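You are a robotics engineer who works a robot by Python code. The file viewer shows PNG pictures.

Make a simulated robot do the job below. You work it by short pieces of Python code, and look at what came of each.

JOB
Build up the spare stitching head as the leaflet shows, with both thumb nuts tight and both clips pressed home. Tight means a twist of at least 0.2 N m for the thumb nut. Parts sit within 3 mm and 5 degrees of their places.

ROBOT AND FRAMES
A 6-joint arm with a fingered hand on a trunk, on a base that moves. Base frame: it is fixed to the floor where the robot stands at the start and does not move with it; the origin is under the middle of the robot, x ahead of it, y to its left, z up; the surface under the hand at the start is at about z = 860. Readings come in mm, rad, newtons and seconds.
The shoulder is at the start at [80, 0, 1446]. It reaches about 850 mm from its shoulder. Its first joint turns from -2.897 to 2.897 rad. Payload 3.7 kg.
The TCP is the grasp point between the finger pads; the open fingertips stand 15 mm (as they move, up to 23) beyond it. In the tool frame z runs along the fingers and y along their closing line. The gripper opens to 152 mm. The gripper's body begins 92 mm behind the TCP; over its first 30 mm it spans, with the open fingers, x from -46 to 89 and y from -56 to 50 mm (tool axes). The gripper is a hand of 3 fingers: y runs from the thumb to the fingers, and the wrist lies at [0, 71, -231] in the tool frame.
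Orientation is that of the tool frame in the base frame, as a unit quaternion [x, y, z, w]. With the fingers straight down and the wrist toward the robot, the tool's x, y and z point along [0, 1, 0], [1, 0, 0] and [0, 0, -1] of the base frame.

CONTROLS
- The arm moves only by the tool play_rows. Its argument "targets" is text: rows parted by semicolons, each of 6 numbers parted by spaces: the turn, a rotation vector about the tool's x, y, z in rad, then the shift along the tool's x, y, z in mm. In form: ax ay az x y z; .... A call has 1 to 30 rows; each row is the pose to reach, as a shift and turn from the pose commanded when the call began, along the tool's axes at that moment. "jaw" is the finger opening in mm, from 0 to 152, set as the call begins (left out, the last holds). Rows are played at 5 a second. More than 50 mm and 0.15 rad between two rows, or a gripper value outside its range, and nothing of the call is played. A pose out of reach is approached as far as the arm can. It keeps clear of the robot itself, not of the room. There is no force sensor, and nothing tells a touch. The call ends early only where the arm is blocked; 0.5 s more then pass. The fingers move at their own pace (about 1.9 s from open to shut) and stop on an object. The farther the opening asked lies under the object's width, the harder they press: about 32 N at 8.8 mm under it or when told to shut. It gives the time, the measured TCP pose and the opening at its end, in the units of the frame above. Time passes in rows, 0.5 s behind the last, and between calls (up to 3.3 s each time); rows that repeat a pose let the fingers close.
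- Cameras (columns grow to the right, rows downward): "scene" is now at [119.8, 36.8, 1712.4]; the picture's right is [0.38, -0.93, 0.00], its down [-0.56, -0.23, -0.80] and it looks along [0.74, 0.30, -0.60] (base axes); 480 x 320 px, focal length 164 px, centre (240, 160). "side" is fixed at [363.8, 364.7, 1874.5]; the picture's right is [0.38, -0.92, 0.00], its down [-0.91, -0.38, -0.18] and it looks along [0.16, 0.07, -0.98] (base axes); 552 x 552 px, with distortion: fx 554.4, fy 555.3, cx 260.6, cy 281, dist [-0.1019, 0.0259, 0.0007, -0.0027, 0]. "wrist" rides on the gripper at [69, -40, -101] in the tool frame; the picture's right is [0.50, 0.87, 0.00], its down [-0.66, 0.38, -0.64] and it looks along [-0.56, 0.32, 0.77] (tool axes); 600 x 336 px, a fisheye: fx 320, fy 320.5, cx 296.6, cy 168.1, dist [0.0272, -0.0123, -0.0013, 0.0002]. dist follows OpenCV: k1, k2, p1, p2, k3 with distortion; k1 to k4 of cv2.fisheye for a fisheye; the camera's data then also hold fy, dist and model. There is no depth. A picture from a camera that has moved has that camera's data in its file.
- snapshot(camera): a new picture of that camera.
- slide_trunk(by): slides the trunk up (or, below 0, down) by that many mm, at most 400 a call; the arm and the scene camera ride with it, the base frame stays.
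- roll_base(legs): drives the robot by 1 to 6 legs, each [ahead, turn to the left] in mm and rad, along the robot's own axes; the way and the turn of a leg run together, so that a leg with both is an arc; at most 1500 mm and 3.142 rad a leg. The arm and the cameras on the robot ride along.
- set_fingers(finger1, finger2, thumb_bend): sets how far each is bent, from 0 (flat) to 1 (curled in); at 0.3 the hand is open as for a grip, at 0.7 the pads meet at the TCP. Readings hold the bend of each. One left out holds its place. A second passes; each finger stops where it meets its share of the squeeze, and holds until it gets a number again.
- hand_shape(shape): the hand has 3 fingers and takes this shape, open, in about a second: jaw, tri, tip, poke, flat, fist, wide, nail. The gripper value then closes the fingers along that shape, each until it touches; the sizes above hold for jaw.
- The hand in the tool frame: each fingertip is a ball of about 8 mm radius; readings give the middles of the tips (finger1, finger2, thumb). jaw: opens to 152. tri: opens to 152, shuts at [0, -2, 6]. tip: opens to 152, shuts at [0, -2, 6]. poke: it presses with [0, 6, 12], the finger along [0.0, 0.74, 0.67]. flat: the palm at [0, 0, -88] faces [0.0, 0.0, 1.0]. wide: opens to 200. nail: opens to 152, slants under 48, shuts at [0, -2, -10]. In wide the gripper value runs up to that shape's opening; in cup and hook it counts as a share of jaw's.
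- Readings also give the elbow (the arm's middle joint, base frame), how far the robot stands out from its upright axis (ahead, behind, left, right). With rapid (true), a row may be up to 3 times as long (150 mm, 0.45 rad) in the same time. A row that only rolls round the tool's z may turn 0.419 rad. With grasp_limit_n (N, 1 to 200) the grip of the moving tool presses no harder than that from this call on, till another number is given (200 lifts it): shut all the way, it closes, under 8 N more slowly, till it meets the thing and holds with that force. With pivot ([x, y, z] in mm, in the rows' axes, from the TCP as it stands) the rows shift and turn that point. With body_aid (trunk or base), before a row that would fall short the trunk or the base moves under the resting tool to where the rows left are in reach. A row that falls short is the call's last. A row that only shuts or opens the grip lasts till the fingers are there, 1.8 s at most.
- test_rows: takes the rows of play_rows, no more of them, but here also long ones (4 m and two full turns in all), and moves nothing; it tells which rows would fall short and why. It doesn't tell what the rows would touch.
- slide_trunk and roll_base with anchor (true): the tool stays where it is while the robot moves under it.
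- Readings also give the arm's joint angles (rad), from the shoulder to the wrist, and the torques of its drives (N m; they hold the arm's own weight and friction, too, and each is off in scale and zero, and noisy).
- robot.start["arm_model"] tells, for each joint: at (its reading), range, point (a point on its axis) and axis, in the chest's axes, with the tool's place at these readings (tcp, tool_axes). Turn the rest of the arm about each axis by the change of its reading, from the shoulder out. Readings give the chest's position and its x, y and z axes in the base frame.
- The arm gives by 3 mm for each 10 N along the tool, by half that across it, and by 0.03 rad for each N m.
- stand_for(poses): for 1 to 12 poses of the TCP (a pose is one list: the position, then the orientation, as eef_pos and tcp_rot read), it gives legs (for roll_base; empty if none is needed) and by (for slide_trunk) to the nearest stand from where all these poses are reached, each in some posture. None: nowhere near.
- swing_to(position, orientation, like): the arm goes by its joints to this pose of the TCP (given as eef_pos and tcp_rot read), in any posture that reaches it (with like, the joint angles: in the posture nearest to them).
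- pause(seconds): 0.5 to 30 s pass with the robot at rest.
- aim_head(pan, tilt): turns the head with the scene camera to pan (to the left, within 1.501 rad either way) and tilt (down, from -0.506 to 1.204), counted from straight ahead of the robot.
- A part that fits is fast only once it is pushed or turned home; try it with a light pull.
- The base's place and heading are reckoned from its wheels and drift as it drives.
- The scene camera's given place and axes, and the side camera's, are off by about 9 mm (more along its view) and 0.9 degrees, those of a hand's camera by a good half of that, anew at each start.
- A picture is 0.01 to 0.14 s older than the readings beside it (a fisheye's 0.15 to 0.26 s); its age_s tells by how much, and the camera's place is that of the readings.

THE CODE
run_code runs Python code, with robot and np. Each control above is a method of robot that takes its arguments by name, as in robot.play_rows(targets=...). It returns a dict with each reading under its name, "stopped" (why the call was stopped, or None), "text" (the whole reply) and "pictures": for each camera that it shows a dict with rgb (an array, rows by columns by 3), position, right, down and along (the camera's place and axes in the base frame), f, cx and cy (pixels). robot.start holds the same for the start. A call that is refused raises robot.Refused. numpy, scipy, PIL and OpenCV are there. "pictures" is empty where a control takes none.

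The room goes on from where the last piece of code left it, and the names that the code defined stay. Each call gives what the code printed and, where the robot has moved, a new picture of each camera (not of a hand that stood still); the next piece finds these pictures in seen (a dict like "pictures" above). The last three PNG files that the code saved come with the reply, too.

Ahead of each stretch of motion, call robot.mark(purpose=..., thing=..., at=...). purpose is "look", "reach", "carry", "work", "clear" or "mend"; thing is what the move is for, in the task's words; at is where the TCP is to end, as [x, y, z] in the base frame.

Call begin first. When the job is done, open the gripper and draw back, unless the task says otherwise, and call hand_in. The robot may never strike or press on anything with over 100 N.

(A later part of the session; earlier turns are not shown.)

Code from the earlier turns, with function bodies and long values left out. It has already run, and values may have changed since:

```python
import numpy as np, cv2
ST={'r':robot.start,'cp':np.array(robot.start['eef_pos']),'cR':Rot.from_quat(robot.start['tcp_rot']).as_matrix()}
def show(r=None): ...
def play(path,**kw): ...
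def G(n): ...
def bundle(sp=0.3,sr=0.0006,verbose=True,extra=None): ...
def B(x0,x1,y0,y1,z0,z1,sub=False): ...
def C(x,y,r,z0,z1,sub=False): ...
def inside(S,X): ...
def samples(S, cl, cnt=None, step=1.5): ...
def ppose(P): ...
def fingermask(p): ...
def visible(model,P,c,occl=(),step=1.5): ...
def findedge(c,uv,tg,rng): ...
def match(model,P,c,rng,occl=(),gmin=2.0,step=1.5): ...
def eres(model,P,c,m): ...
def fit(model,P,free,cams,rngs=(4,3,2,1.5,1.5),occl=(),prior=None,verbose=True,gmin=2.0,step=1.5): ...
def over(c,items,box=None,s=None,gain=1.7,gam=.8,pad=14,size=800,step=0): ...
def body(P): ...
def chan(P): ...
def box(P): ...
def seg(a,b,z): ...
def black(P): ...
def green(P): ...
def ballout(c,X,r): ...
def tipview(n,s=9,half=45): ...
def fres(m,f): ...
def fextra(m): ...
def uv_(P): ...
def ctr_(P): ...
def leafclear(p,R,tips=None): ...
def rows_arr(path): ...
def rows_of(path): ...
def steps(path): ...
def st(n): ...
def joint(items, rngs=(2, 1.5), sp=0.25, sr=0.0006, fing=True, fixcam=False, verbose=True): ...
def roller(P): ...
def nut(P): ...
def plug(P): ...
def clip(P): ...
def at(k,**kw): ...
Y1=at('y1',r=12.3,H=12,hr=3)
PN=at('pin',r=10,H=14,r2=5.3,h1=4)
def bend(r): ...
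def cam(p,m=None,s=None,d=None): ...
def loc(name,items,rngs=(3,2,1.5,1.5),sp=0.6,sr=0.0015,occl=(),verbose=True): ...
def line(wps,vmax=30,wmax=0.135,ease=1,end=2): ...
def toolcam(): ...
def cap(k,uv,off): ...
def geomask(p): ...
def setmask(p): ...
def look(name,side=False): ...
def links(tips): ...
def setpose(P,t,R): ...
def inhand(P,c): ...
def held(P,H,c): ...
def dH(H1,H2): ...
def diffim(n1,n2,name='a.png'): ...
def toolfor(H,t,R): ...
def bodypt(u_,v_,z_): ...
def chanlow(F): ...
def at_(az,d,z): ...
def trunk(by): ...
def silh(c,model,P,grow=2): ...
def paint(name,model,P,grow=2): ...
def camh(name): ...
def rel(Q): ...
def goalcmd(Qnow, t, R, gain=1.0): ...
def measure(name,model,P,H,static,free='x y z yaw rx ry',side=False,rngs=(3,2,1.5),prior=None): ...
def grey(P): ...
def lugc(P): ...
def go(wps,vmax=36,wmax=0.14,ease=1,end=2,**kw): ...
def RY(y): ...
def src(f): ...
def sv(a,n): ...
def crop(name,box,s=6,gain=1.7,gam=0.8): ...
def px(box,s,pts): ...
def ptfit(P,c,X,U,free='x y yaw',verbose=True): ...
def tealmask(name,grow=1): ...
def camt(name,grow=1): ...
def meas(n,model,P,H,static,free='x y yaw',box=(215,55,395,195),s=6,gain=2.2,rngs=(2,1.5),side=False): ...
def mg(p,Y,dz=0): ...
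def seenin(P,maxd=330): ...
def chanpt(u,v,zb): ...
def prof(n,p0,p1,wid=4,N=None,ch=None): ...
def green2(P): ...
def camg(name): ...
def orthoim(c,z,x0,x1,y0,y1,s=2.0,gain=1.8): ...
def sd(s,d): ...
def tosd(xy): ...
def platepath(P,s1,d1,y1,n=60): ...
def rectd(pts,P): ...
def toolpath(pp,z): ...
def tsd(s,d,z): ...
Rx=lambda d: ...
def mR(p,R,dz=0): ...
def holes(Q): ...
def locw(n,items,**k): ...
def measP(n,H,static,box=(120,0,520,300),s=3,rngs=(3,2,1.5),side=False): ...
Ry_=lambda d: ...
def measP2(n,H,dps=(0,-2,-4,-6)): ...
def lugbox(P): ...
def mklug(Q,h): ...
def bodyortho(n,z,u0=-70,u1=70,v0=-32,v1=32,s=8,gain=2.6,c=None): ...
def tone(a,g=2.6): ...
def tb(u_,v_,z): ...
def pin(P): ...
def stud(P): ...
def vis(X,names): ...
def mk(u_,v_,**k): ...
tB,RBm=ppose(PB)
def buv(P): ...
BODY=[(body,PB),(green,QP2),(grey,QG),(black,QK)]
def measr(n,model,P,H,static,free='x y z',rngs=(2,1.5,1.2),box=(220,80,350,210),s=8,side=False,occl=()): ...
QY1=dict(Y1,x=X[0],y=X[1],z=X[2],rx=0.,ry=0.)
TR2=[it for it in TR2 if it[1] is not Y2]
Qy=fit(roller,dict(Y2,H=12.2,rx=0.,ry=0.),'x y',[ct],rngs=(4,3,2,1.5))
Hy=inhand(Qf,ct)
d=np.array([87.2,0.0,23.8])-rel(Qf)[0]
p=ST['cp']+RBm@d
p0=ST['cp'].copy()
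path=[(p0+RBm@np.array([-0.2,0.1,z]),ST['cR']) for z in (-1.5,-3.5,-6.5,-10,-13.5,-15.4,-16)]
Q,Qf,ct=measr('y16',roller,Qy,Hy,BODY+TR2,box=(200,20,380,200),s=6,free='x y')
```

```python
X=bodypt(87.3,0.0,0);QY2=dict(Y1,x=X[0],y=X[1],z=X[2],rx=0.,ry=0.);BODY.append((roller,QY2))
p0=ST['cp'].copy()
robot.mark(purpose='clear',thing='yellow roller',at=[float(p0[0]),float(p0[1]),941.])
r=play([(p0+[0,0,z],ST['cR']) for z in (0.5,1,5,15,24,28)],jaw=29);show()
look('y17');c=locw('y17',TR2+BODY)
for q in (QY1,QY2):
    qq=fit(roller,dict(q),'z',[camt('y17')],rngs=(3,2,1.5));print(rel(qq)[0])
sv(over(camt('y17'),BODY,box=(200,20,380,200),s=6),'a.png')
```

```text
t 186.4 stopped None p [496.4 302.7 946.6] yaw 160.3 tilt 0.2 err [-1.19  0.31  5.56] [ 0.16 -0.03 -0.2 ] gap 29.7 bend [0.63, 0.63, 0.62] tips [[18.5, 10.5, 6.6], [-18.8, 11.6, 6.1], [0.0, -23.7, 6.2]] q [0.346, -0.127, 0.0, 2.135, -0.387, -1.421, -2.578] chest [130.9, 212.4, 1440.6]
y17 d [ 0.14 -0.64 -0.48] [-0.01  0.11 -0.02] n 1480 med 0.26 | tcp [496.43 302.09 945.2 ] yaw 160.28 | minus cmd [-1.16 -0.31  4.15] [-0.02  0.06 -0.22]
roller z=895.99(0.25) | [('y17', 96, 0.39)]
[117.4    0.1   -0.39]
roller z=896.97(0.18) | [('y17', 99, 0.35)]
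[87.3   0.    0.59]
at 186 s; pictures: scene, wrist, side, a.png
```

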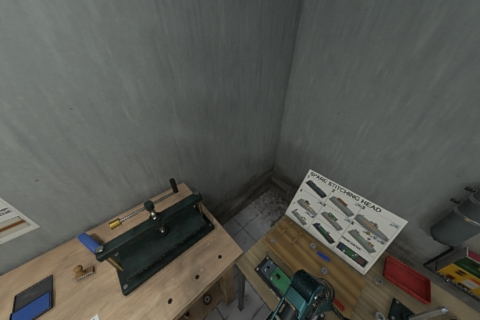

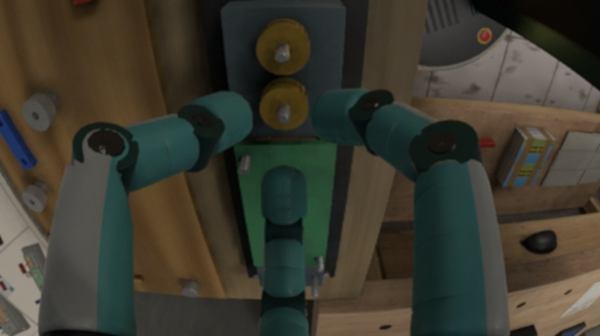

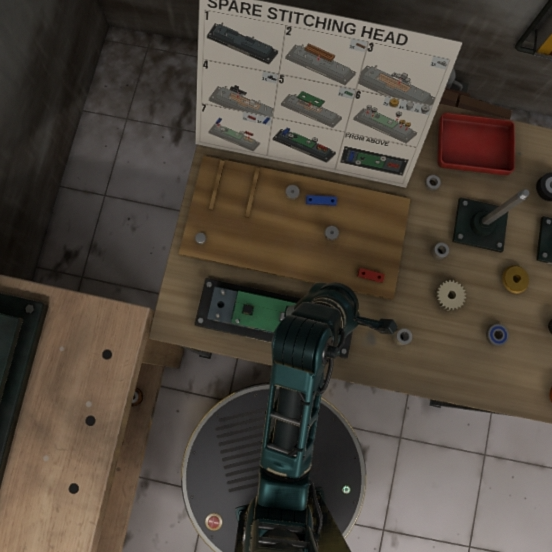

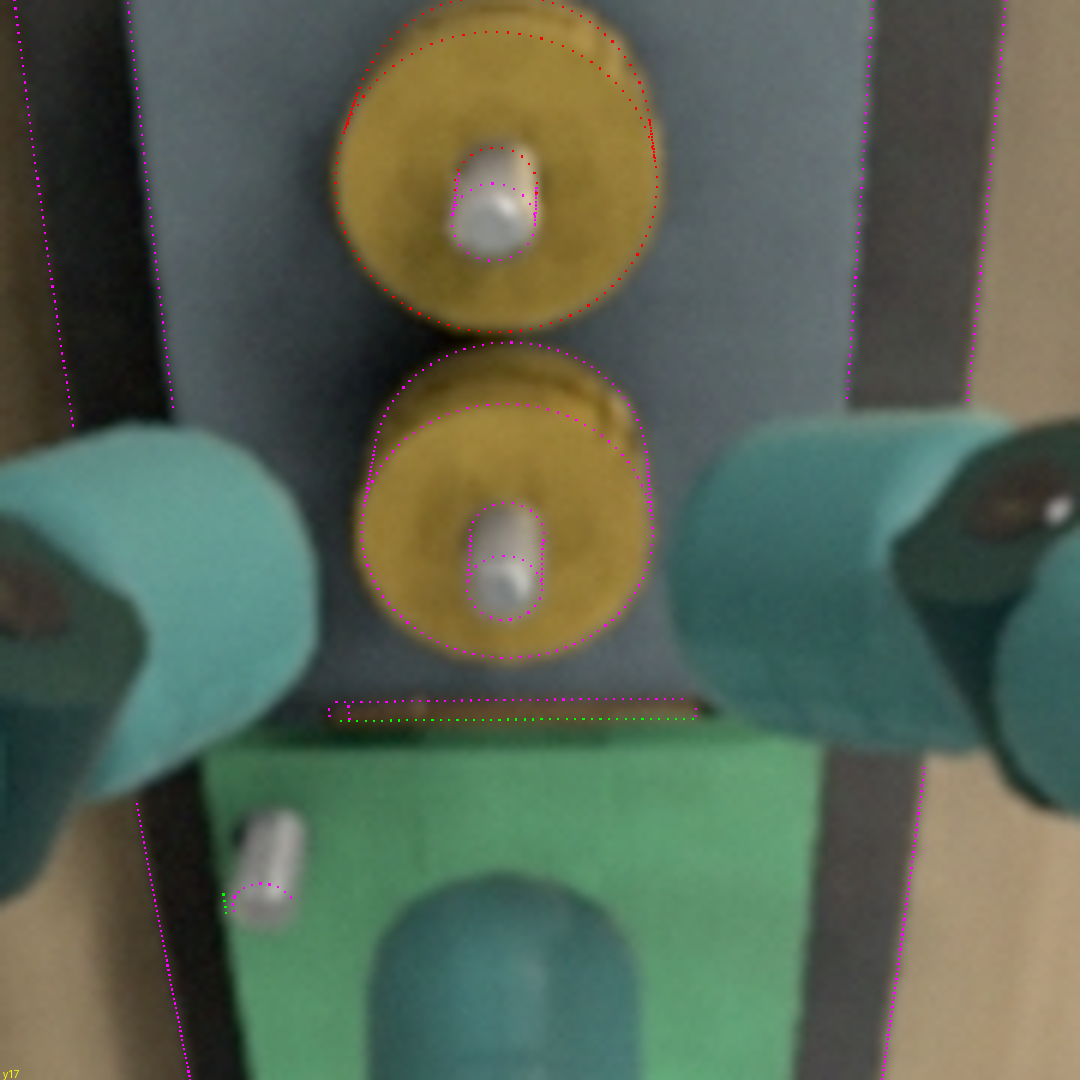

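```python
PNf=fit(plug,dict(PN),'x y r H h1',[camt(n) for n in ('y9','y10','y12','y1','y2','y13')],rngs=(2,1.5,1.2));PN.update(PNf)
Rg=RY(160.5);f2=np.array([np.cos(np.radians(100.5)),np.sin(np.radians(100.5)),0])
pP=np.r_[ctr_(PN)[:2],903.]-7*f2
robot.mark(purpose='reach',thing='silver plug',at=[float(pP[0]),float(pP[1]),885.5])
p0=ST['cp'].copy()
r=go([(np.r_[(p0+(pP-p0)*0.55)[:2],942],Rg),(np.r_[(p0+(pP-p0)*0.97)[:2],915],Rg),(pP,Rg)],vmax=40,end=3,jaw=12)
r=robot.set_fingers(finger1=bend(13.5),finger2=bend(25.),thumb_bend=bend(13.5));ST['r']=r;show()
look('n1',True)
c=locw('n1',TR2+BODY)
PNf=fit(plug,dict(PN),'x y',[camt('n1')],rngs=(2,1.5));print('plug minus tcp',ctr_(PNf)-c['tp'],'wanted',7*f2)
sv(over(cam('n1'),TR2+BODY,box=(150,40,450,280),s=4),'a.png')
```

```text
plug x=565.92(0.05) y=559.17(0.17) r=9.90(0.04) H=13.85(0.16) h1=3.46(0.19) | [('y9', 72, 0.18), ('y10', 71, 0.18), ('y12', 72, 0.25), ('y1', 75, 0.19), ('y2', 79, 0.25), ('y13', 81, 0.35)]
t 188.6 stopped None p [567.8 552.6 906.8] yaw 160.3 tilt 0.1 err [0.6  0.32 3.8 ] [-0.07  0.09 -0.2 ] gap 12.0 bend [0.67, 0.67, 0.67] tips [[12.3, 7.2, 6.0], [-11.8, 6.6, 6.0], [-0.3, -14.7, 6.1]] q [-0.182, 0.438, 0.0, 1.232, -0.641, -1.384, -1.965] chest [130.8, 212.4, 1440.6]
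t 189.4 stopped None p [567.7 552.2 906.8] yaw 160.3 tilt 0.1 err [ 0.5  -0.08  3.8 ] [-0.07  0.09 -0.2 ] gap 9.3 bend [0.67, 0.61, 0.67] tips [[12.3, 7.2, 6.0], [-21.7, 11.7, 6.5], [-0.3, -14.7, 6.1]] q [-0.182, 0.436, 0.0, 1.236, -0.641, -1.384, -1.965] chest [130.9, 212.5, 1440.6]
n1 d [ 0.52  0.26 -0.33] [-0.06 -0.05 -0.04] n 553 med 0.24 | tcp [568.38 551.97 906.04] yaw 160.21 | minus cmd [ 1.18 -0.31  3.04] [-0.14 -0.16 -0.29]
plug x=566.09(0.22) y=559.03(0.13) | [('n1', 28, 0.13)]
plug minus tcp [ -2.29   7.06 -37.74] wanted [-1.28  6.88  0.  ]
at 189 s; pictures: scene, wrist, side, a.png
```

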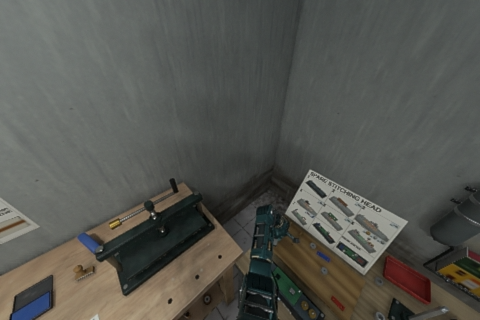

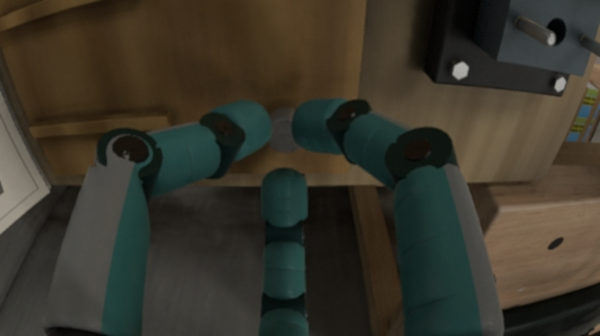

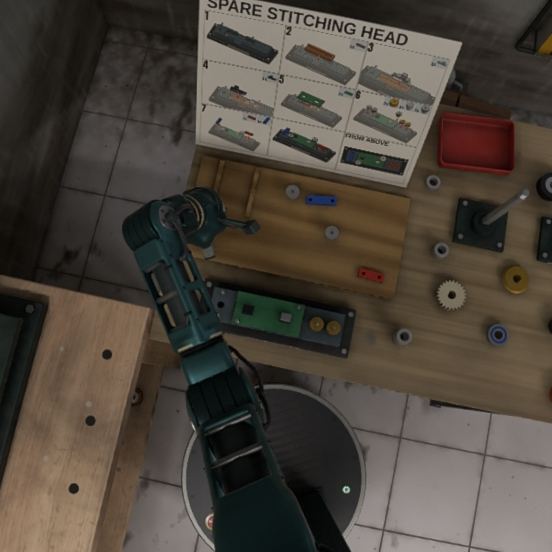

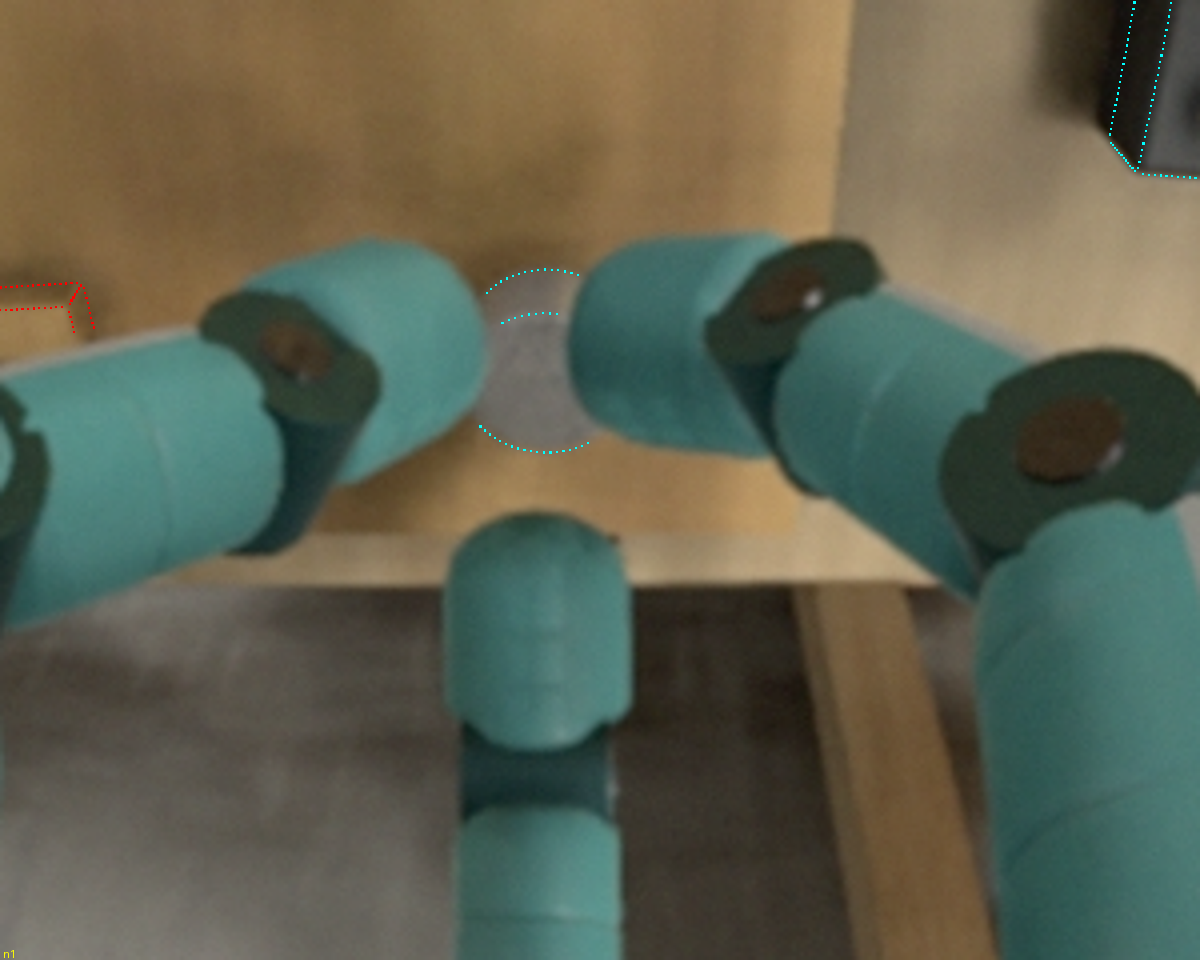

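```python
p=ST['cp']+np.r_[(ctr_(PN)-c['tp']-7.3*f2)[:2]+[0.4,0],0];p[2]=882.3
r=go([(np.r_[p[:2],896.],ST['cR']),(p,ST['cR'])],vmax=9,end=2)
look('n2')
c=locw('n2',TR2+BODY)
PNf=fit(plug,dict(PN),'x y',[camt('n2')],rngs=(2,1.5));print('plug minus tcp',ctr_(PNf)-c['tp'],'wanted',7*f2)
sv(over(camt('n2'),TR2,box=(200,80,380,240),s=6),'a.png')
```

```text
t 190.6 stopped None p [565.6 553.2 886.1] yaw 160.3 tilt 0.1 err [-0.88  0.9   3.8 ] [-0.07  0.09 -0.2 ] gap 9.3 bend [0.67, 0.61, 0.67] tips [[12.3, 7.2, 6.0], [-21.8, 12.9, 6.0], [-0.3, -14.7, 6.1]] q [-0.187, 0.44, 0.0, 1.152, -0.653, -1.323, -1.911] chest [130.8, 212.4, 1440.6]
n2 d [ 0.24 -0.3   0.73] [-0.11 -0.02 -0.11] n 450 med 0.21 | tcp [566.47 552.33 886.3 ] yaw 160.16 | minus cmd [-0.01  0.03  4.  ] [-0.11 -0.12 -0.34]
plug x=565.87(0.10) y=558.96(0.10) | [('n2', 41, 0.21)]
plug minus tcp [ -0.6    6.63 -18.  ] wanted [-1.28  6.88  0.  ]
at 191 s; pictures: scene, wrist, side, a.png
```

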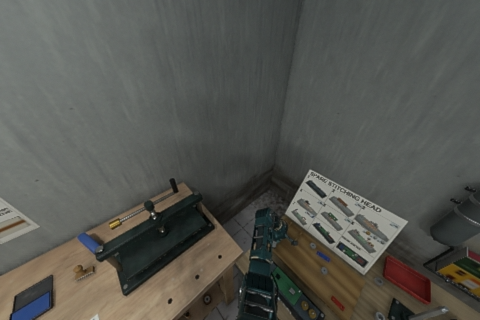

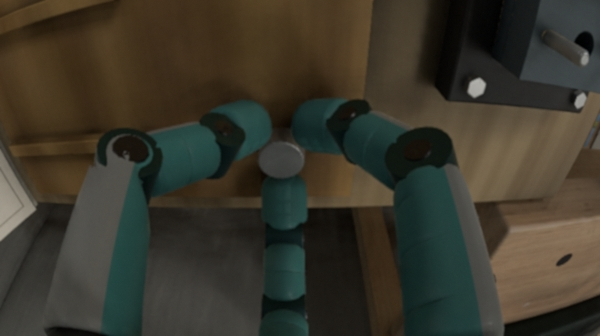

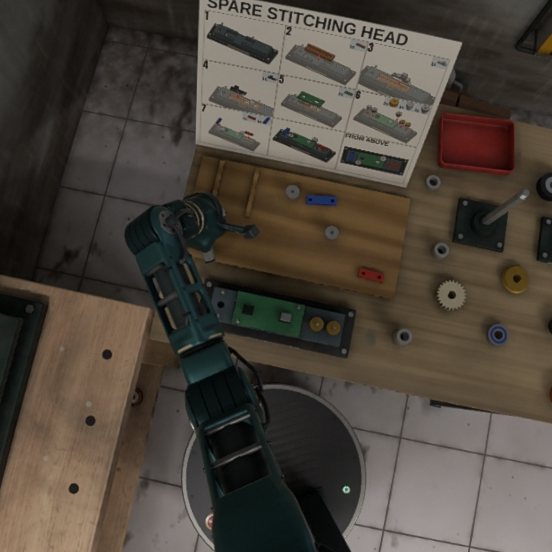

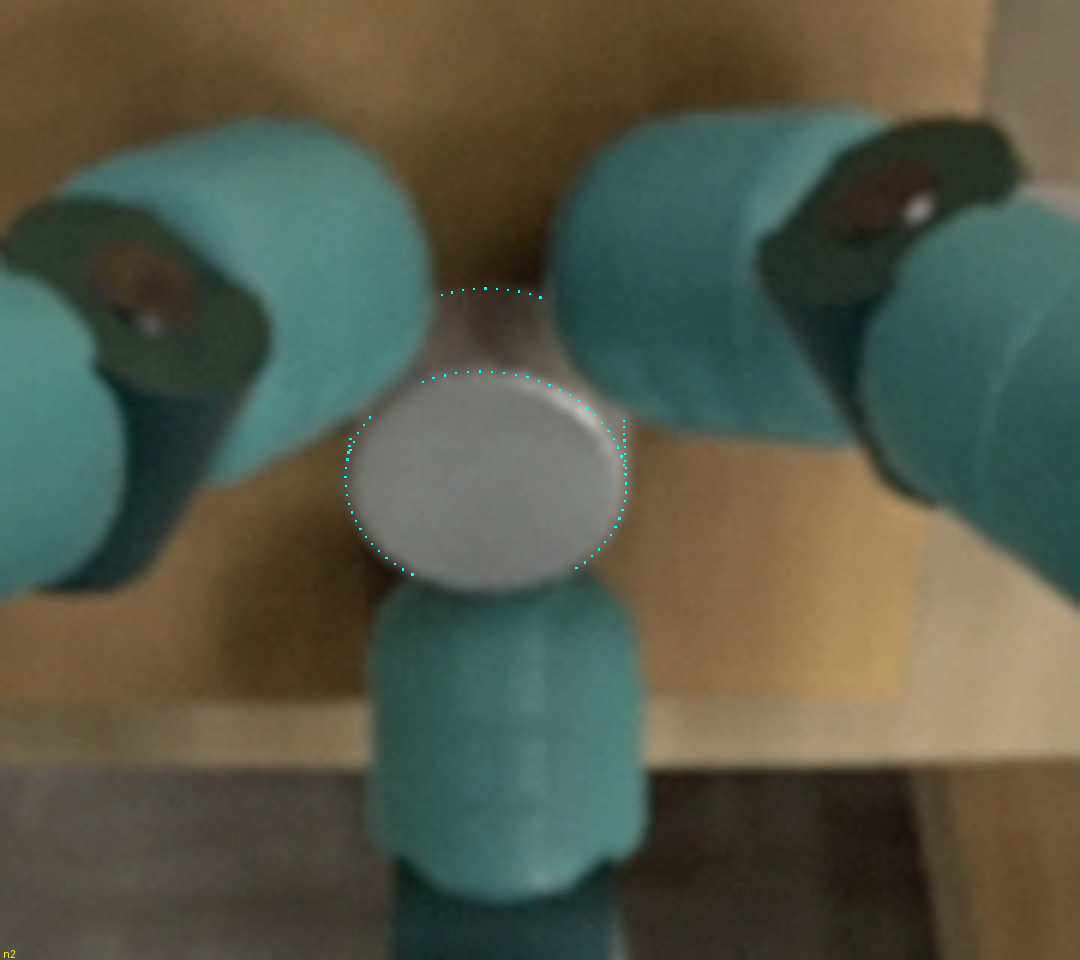

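```python
p=ST['cp']+[0.5,0,-1.0]
r=play([(p,ST['cR'])])
r=robot.set_fingers(finger1=bend(9.3),finger2=bend(19.4),thumb_bend=bend(9.3));ST['r']=r;show()
look('n3')
TR2=[it for it in TR2 if it[1] is not PN]
paint('n3',plug,PN,4)
c=locw('n3',TR2+BODY)
ct=camt('n3')
Qn=fit(plug,dict(PN,rx=0.,ry=0.),'x y',[ct],rngs=(3,2,1.5));Hn=inhand(Qn,ct);print(Hn[0])
Qn2=fit(plug,dict(Qn),'x y z rx ry',[ct],rngs=(2,1.5))
sv(over(ct,[(plug,Qn)],box=(220,90,350,220),s=8),'a.png');sv(crop('n3',(220,90,350,220),8,2.4),'b.png')
```

```text
t 192.3 stopped None p [566.9 553.  887.2] yaw 160.3 tilt 0.3 err [-0.08  0.7   5.9 ] [ 0.23 -0.12 -0.2 ] gap 4.1 bend [0.68, 0.61, 0.69] tips [[9.8, 6.3, 7.5], [-19.8, 12.4, 7.9], [0.4, -10.1, 6.1]] q [-0.183, 0.442, 0.0, 1.154, -0.649, -1.321, -1.915] chest [129.6, 212.4, 1440.5]
n3 d [ 0.36 -0.59 -0.4 ] [ 0.   -0.14 -0.09] n 454 med 0.23 | tcp [567.12 553.25 886.53] yaw 160.21 | minus cmd [0.14 0.96 5.23] [ 0.18 -0.22 -0.29]
plug x=564.73(0.14) y=559.73(0.30) | [('n3', 20, 0.24)]
[-5.21  4.49 18.24]
plug x=565.43(0.44) y=559.40(1.08) z=868.19(0.96) rx=-2.60(1.71) ry=-3.61(2.29) | [('n3', 19, 0.06)]
at 192 s; pictures: scene, wrist, side, a.png, b.png
```

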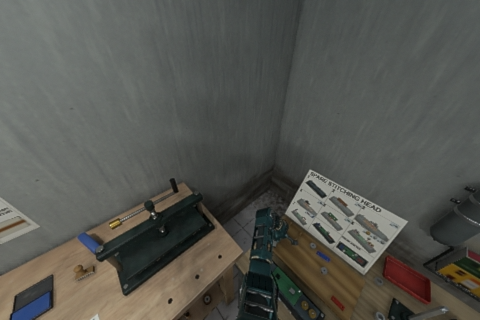

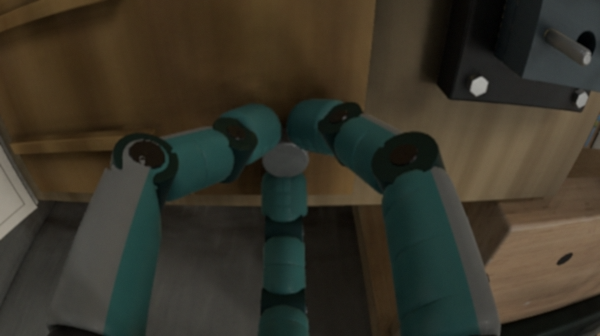

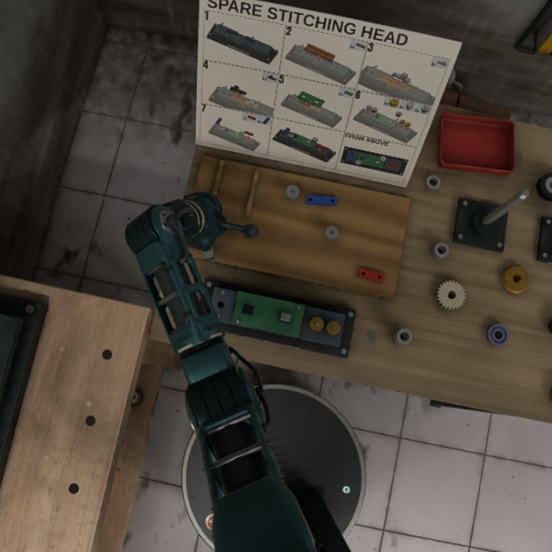

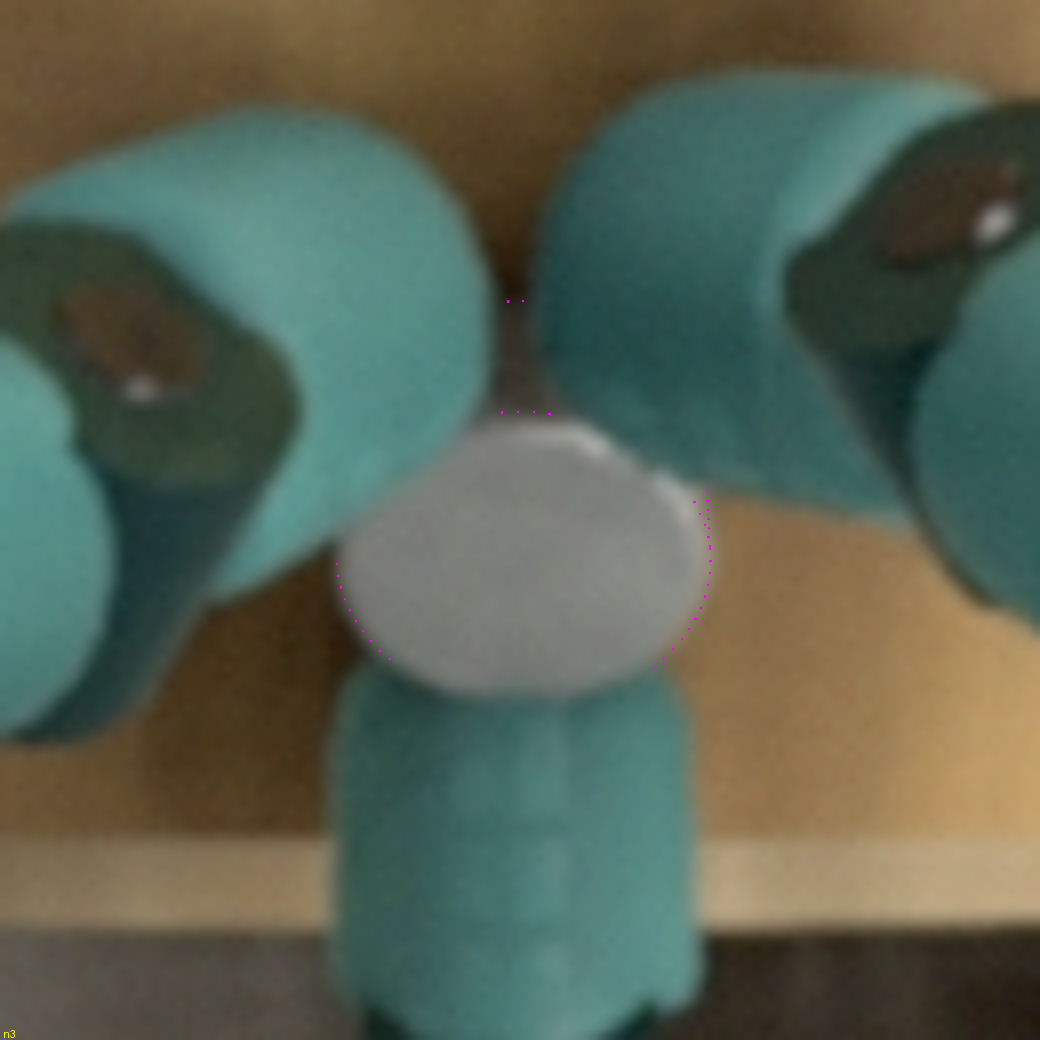

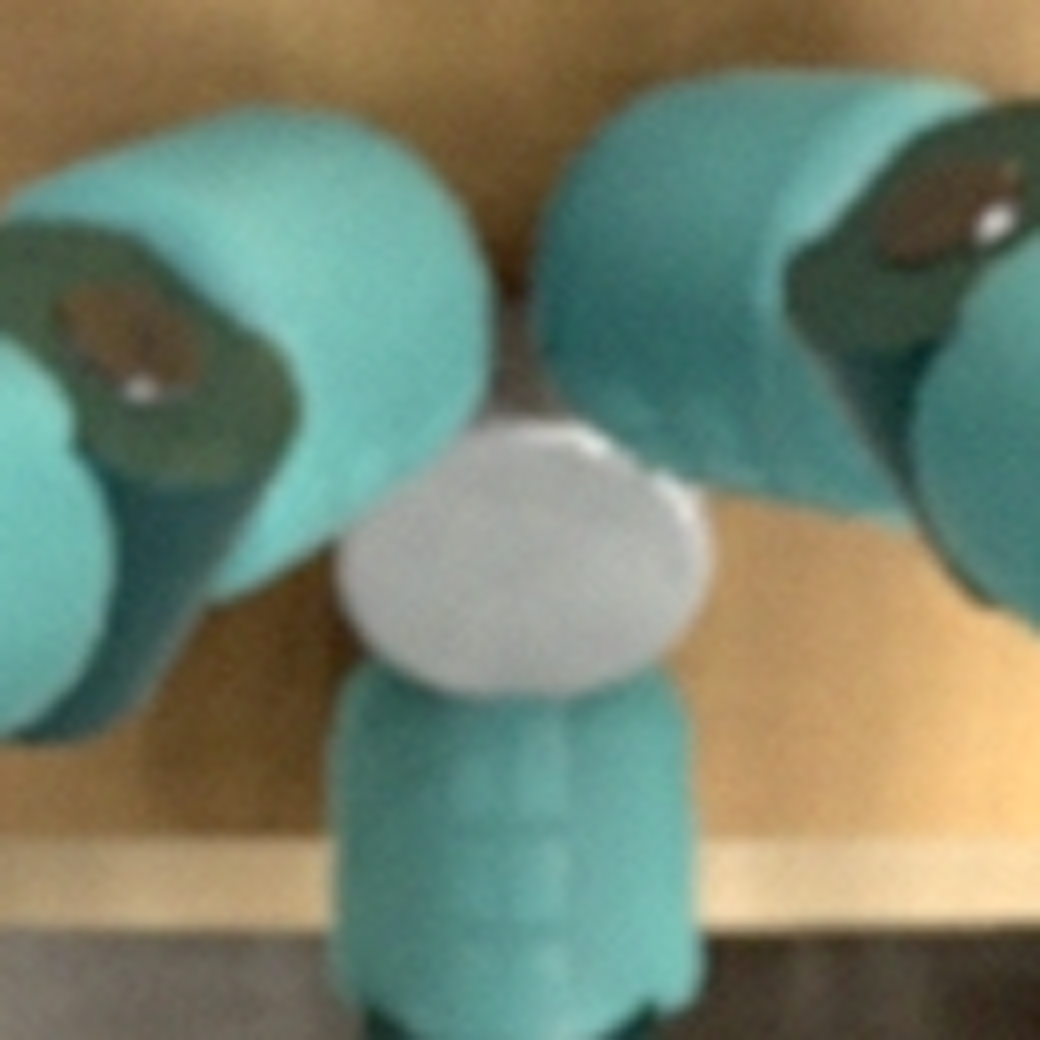

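```python
pg=bodypt(-87.06+7,0.,0)
robot.mark(purpose='carry',thing='silver plug',at=[float(pg[0]),float(pg[1]),914.])
p0=ST['cp'].copy()
r=play([(p0+[0,0,z],ST['cR']) for z in (2,5,9,12,13.5)]);show()
Q,Qf,ct=measr('n4',plug,Qn,Hn,TR2+BODY,box=(220,90,350,220),rngs=(4,3,2,1.5))
```

```text
t 193.7 stopped None p [566.2 553.4 899.1] yaw 160.3 tilt 0.2 err [-0.78  1.1   4.3 ] [-0.16  0.03 -0.2 ] gap 4.5 bend [0.68, 0.61, 0.69] tips [[10.1, 5.2, 6.0], [-19.1, 11.5, 9.0], [-0.7, -10.8, 7.2]] q [-0.185, 0.436, 0.0, 1.206, -0.646, -1.363, -1.946] chest [131.4, 213.1, 1439.5]
n4 d [0.79 0.88 0.29] [-0.08 -0.15 -0.15] n 508 med 0.27 | tcp [567.41 552.68 898.3 ] yaw 160.21 | minus cmd [0.44 0.38 3.5 ] [-0.14 -0.16 -0.29]
as held [-152.8   114.57  -16.34]
plug x=565.62(0.17) y=558.63(0.76) z=879.23(1.00) | [('n4', 19, 0.3)]
fit [-152.27  115.1   -17.14] slip (array([ 0.62, -0.42, -0.81]), array([ 0.,  0., -0.]))
at 194 s; pictures: scene, wrist, side, a.png, b.png
```

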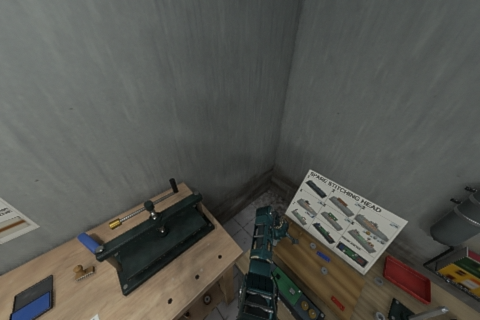

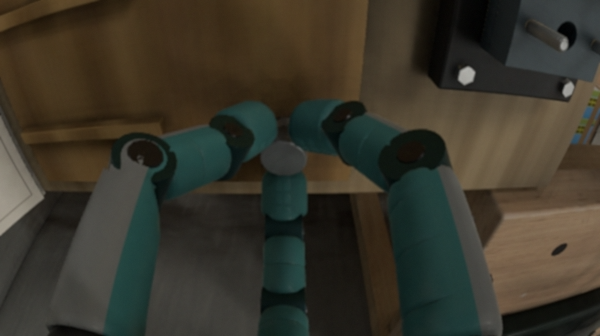

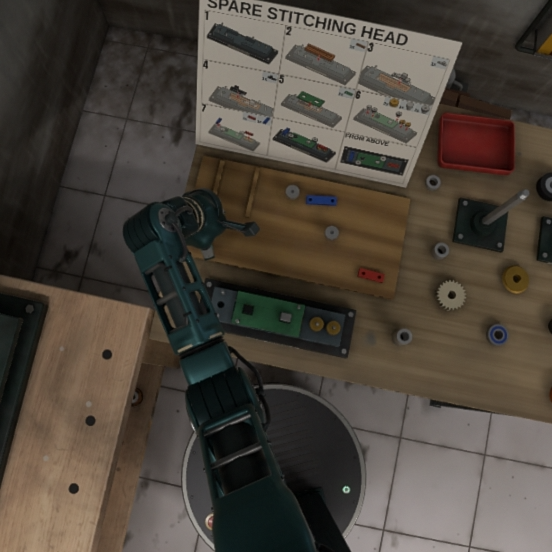

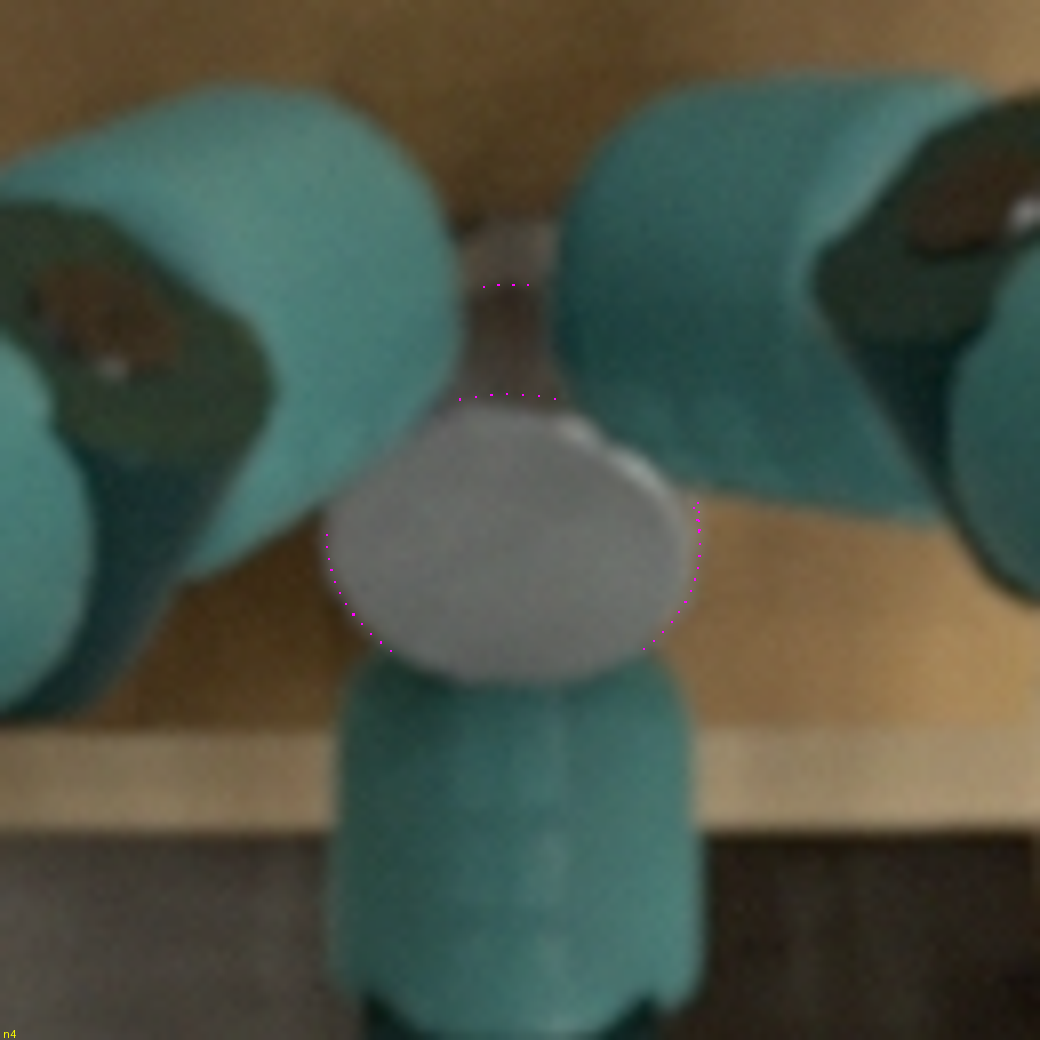

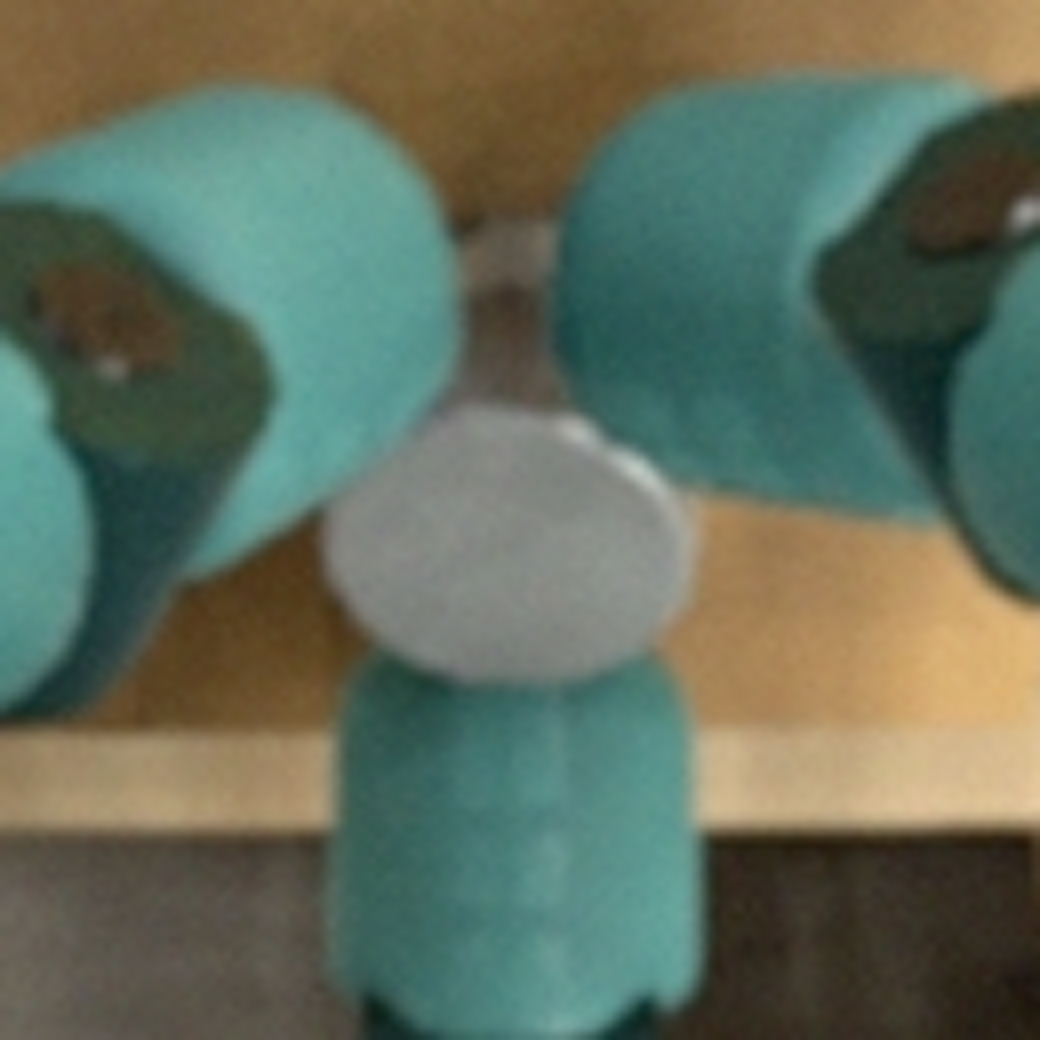

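```python
Hn=inhand(Qf,ct)
p0=ST['cp'].copy()
r=play([(p0+[0,0,z],ST['cR']) for z in (3,8,14,19,22)]);show()
Q,Qf,ct=measr('n5',plug,Qn,Hn,TR2+BODY,box=(235,80,335,190),s=10,rngs=(3,2,1.5))
```

```text
t 194.9 stopped None p [566.7 554.1 920.2] yaw 160.3 tilt 0.1 err [-0.28  1.8   3.4 ] [-0.09 -0.07 -0.2 ] gap 3.5 bend [0.69, 0.61, 0.68] tips [[10.1, 5.2, 6.0], [-20.4, 11.4, 8.3], [-0.9, -11.0, 6.6]] q [-0.183, 0.436, 0.0, 1.286, -0.637, -1.426, -1.995] chest [131.4, 213.2, 1439.5]
n5 d [-0.24 -0.19 -1.29] [-0.22  0.16  0.19] n 562 med 0.25 | tcp [568.51 552.73 918.36] yaw 160.31 | minus cmd [1.53 0.43 1.56] [-0.36 -0.07 -0.19]
as held [-152.05  116.13    2.89]
plug x=567.30(0.24) y=556.20(1.16) z=902.68(1.31) | [('n5', 15, 0.21)]
fit [-149.57  116.31    6.3 ] slip (array([ 0.61, -2.44,  3.39]), array([-0.,  0.,  0.]))
at 195 s; pictures: scene, wrist, side, a.png, b.png
```

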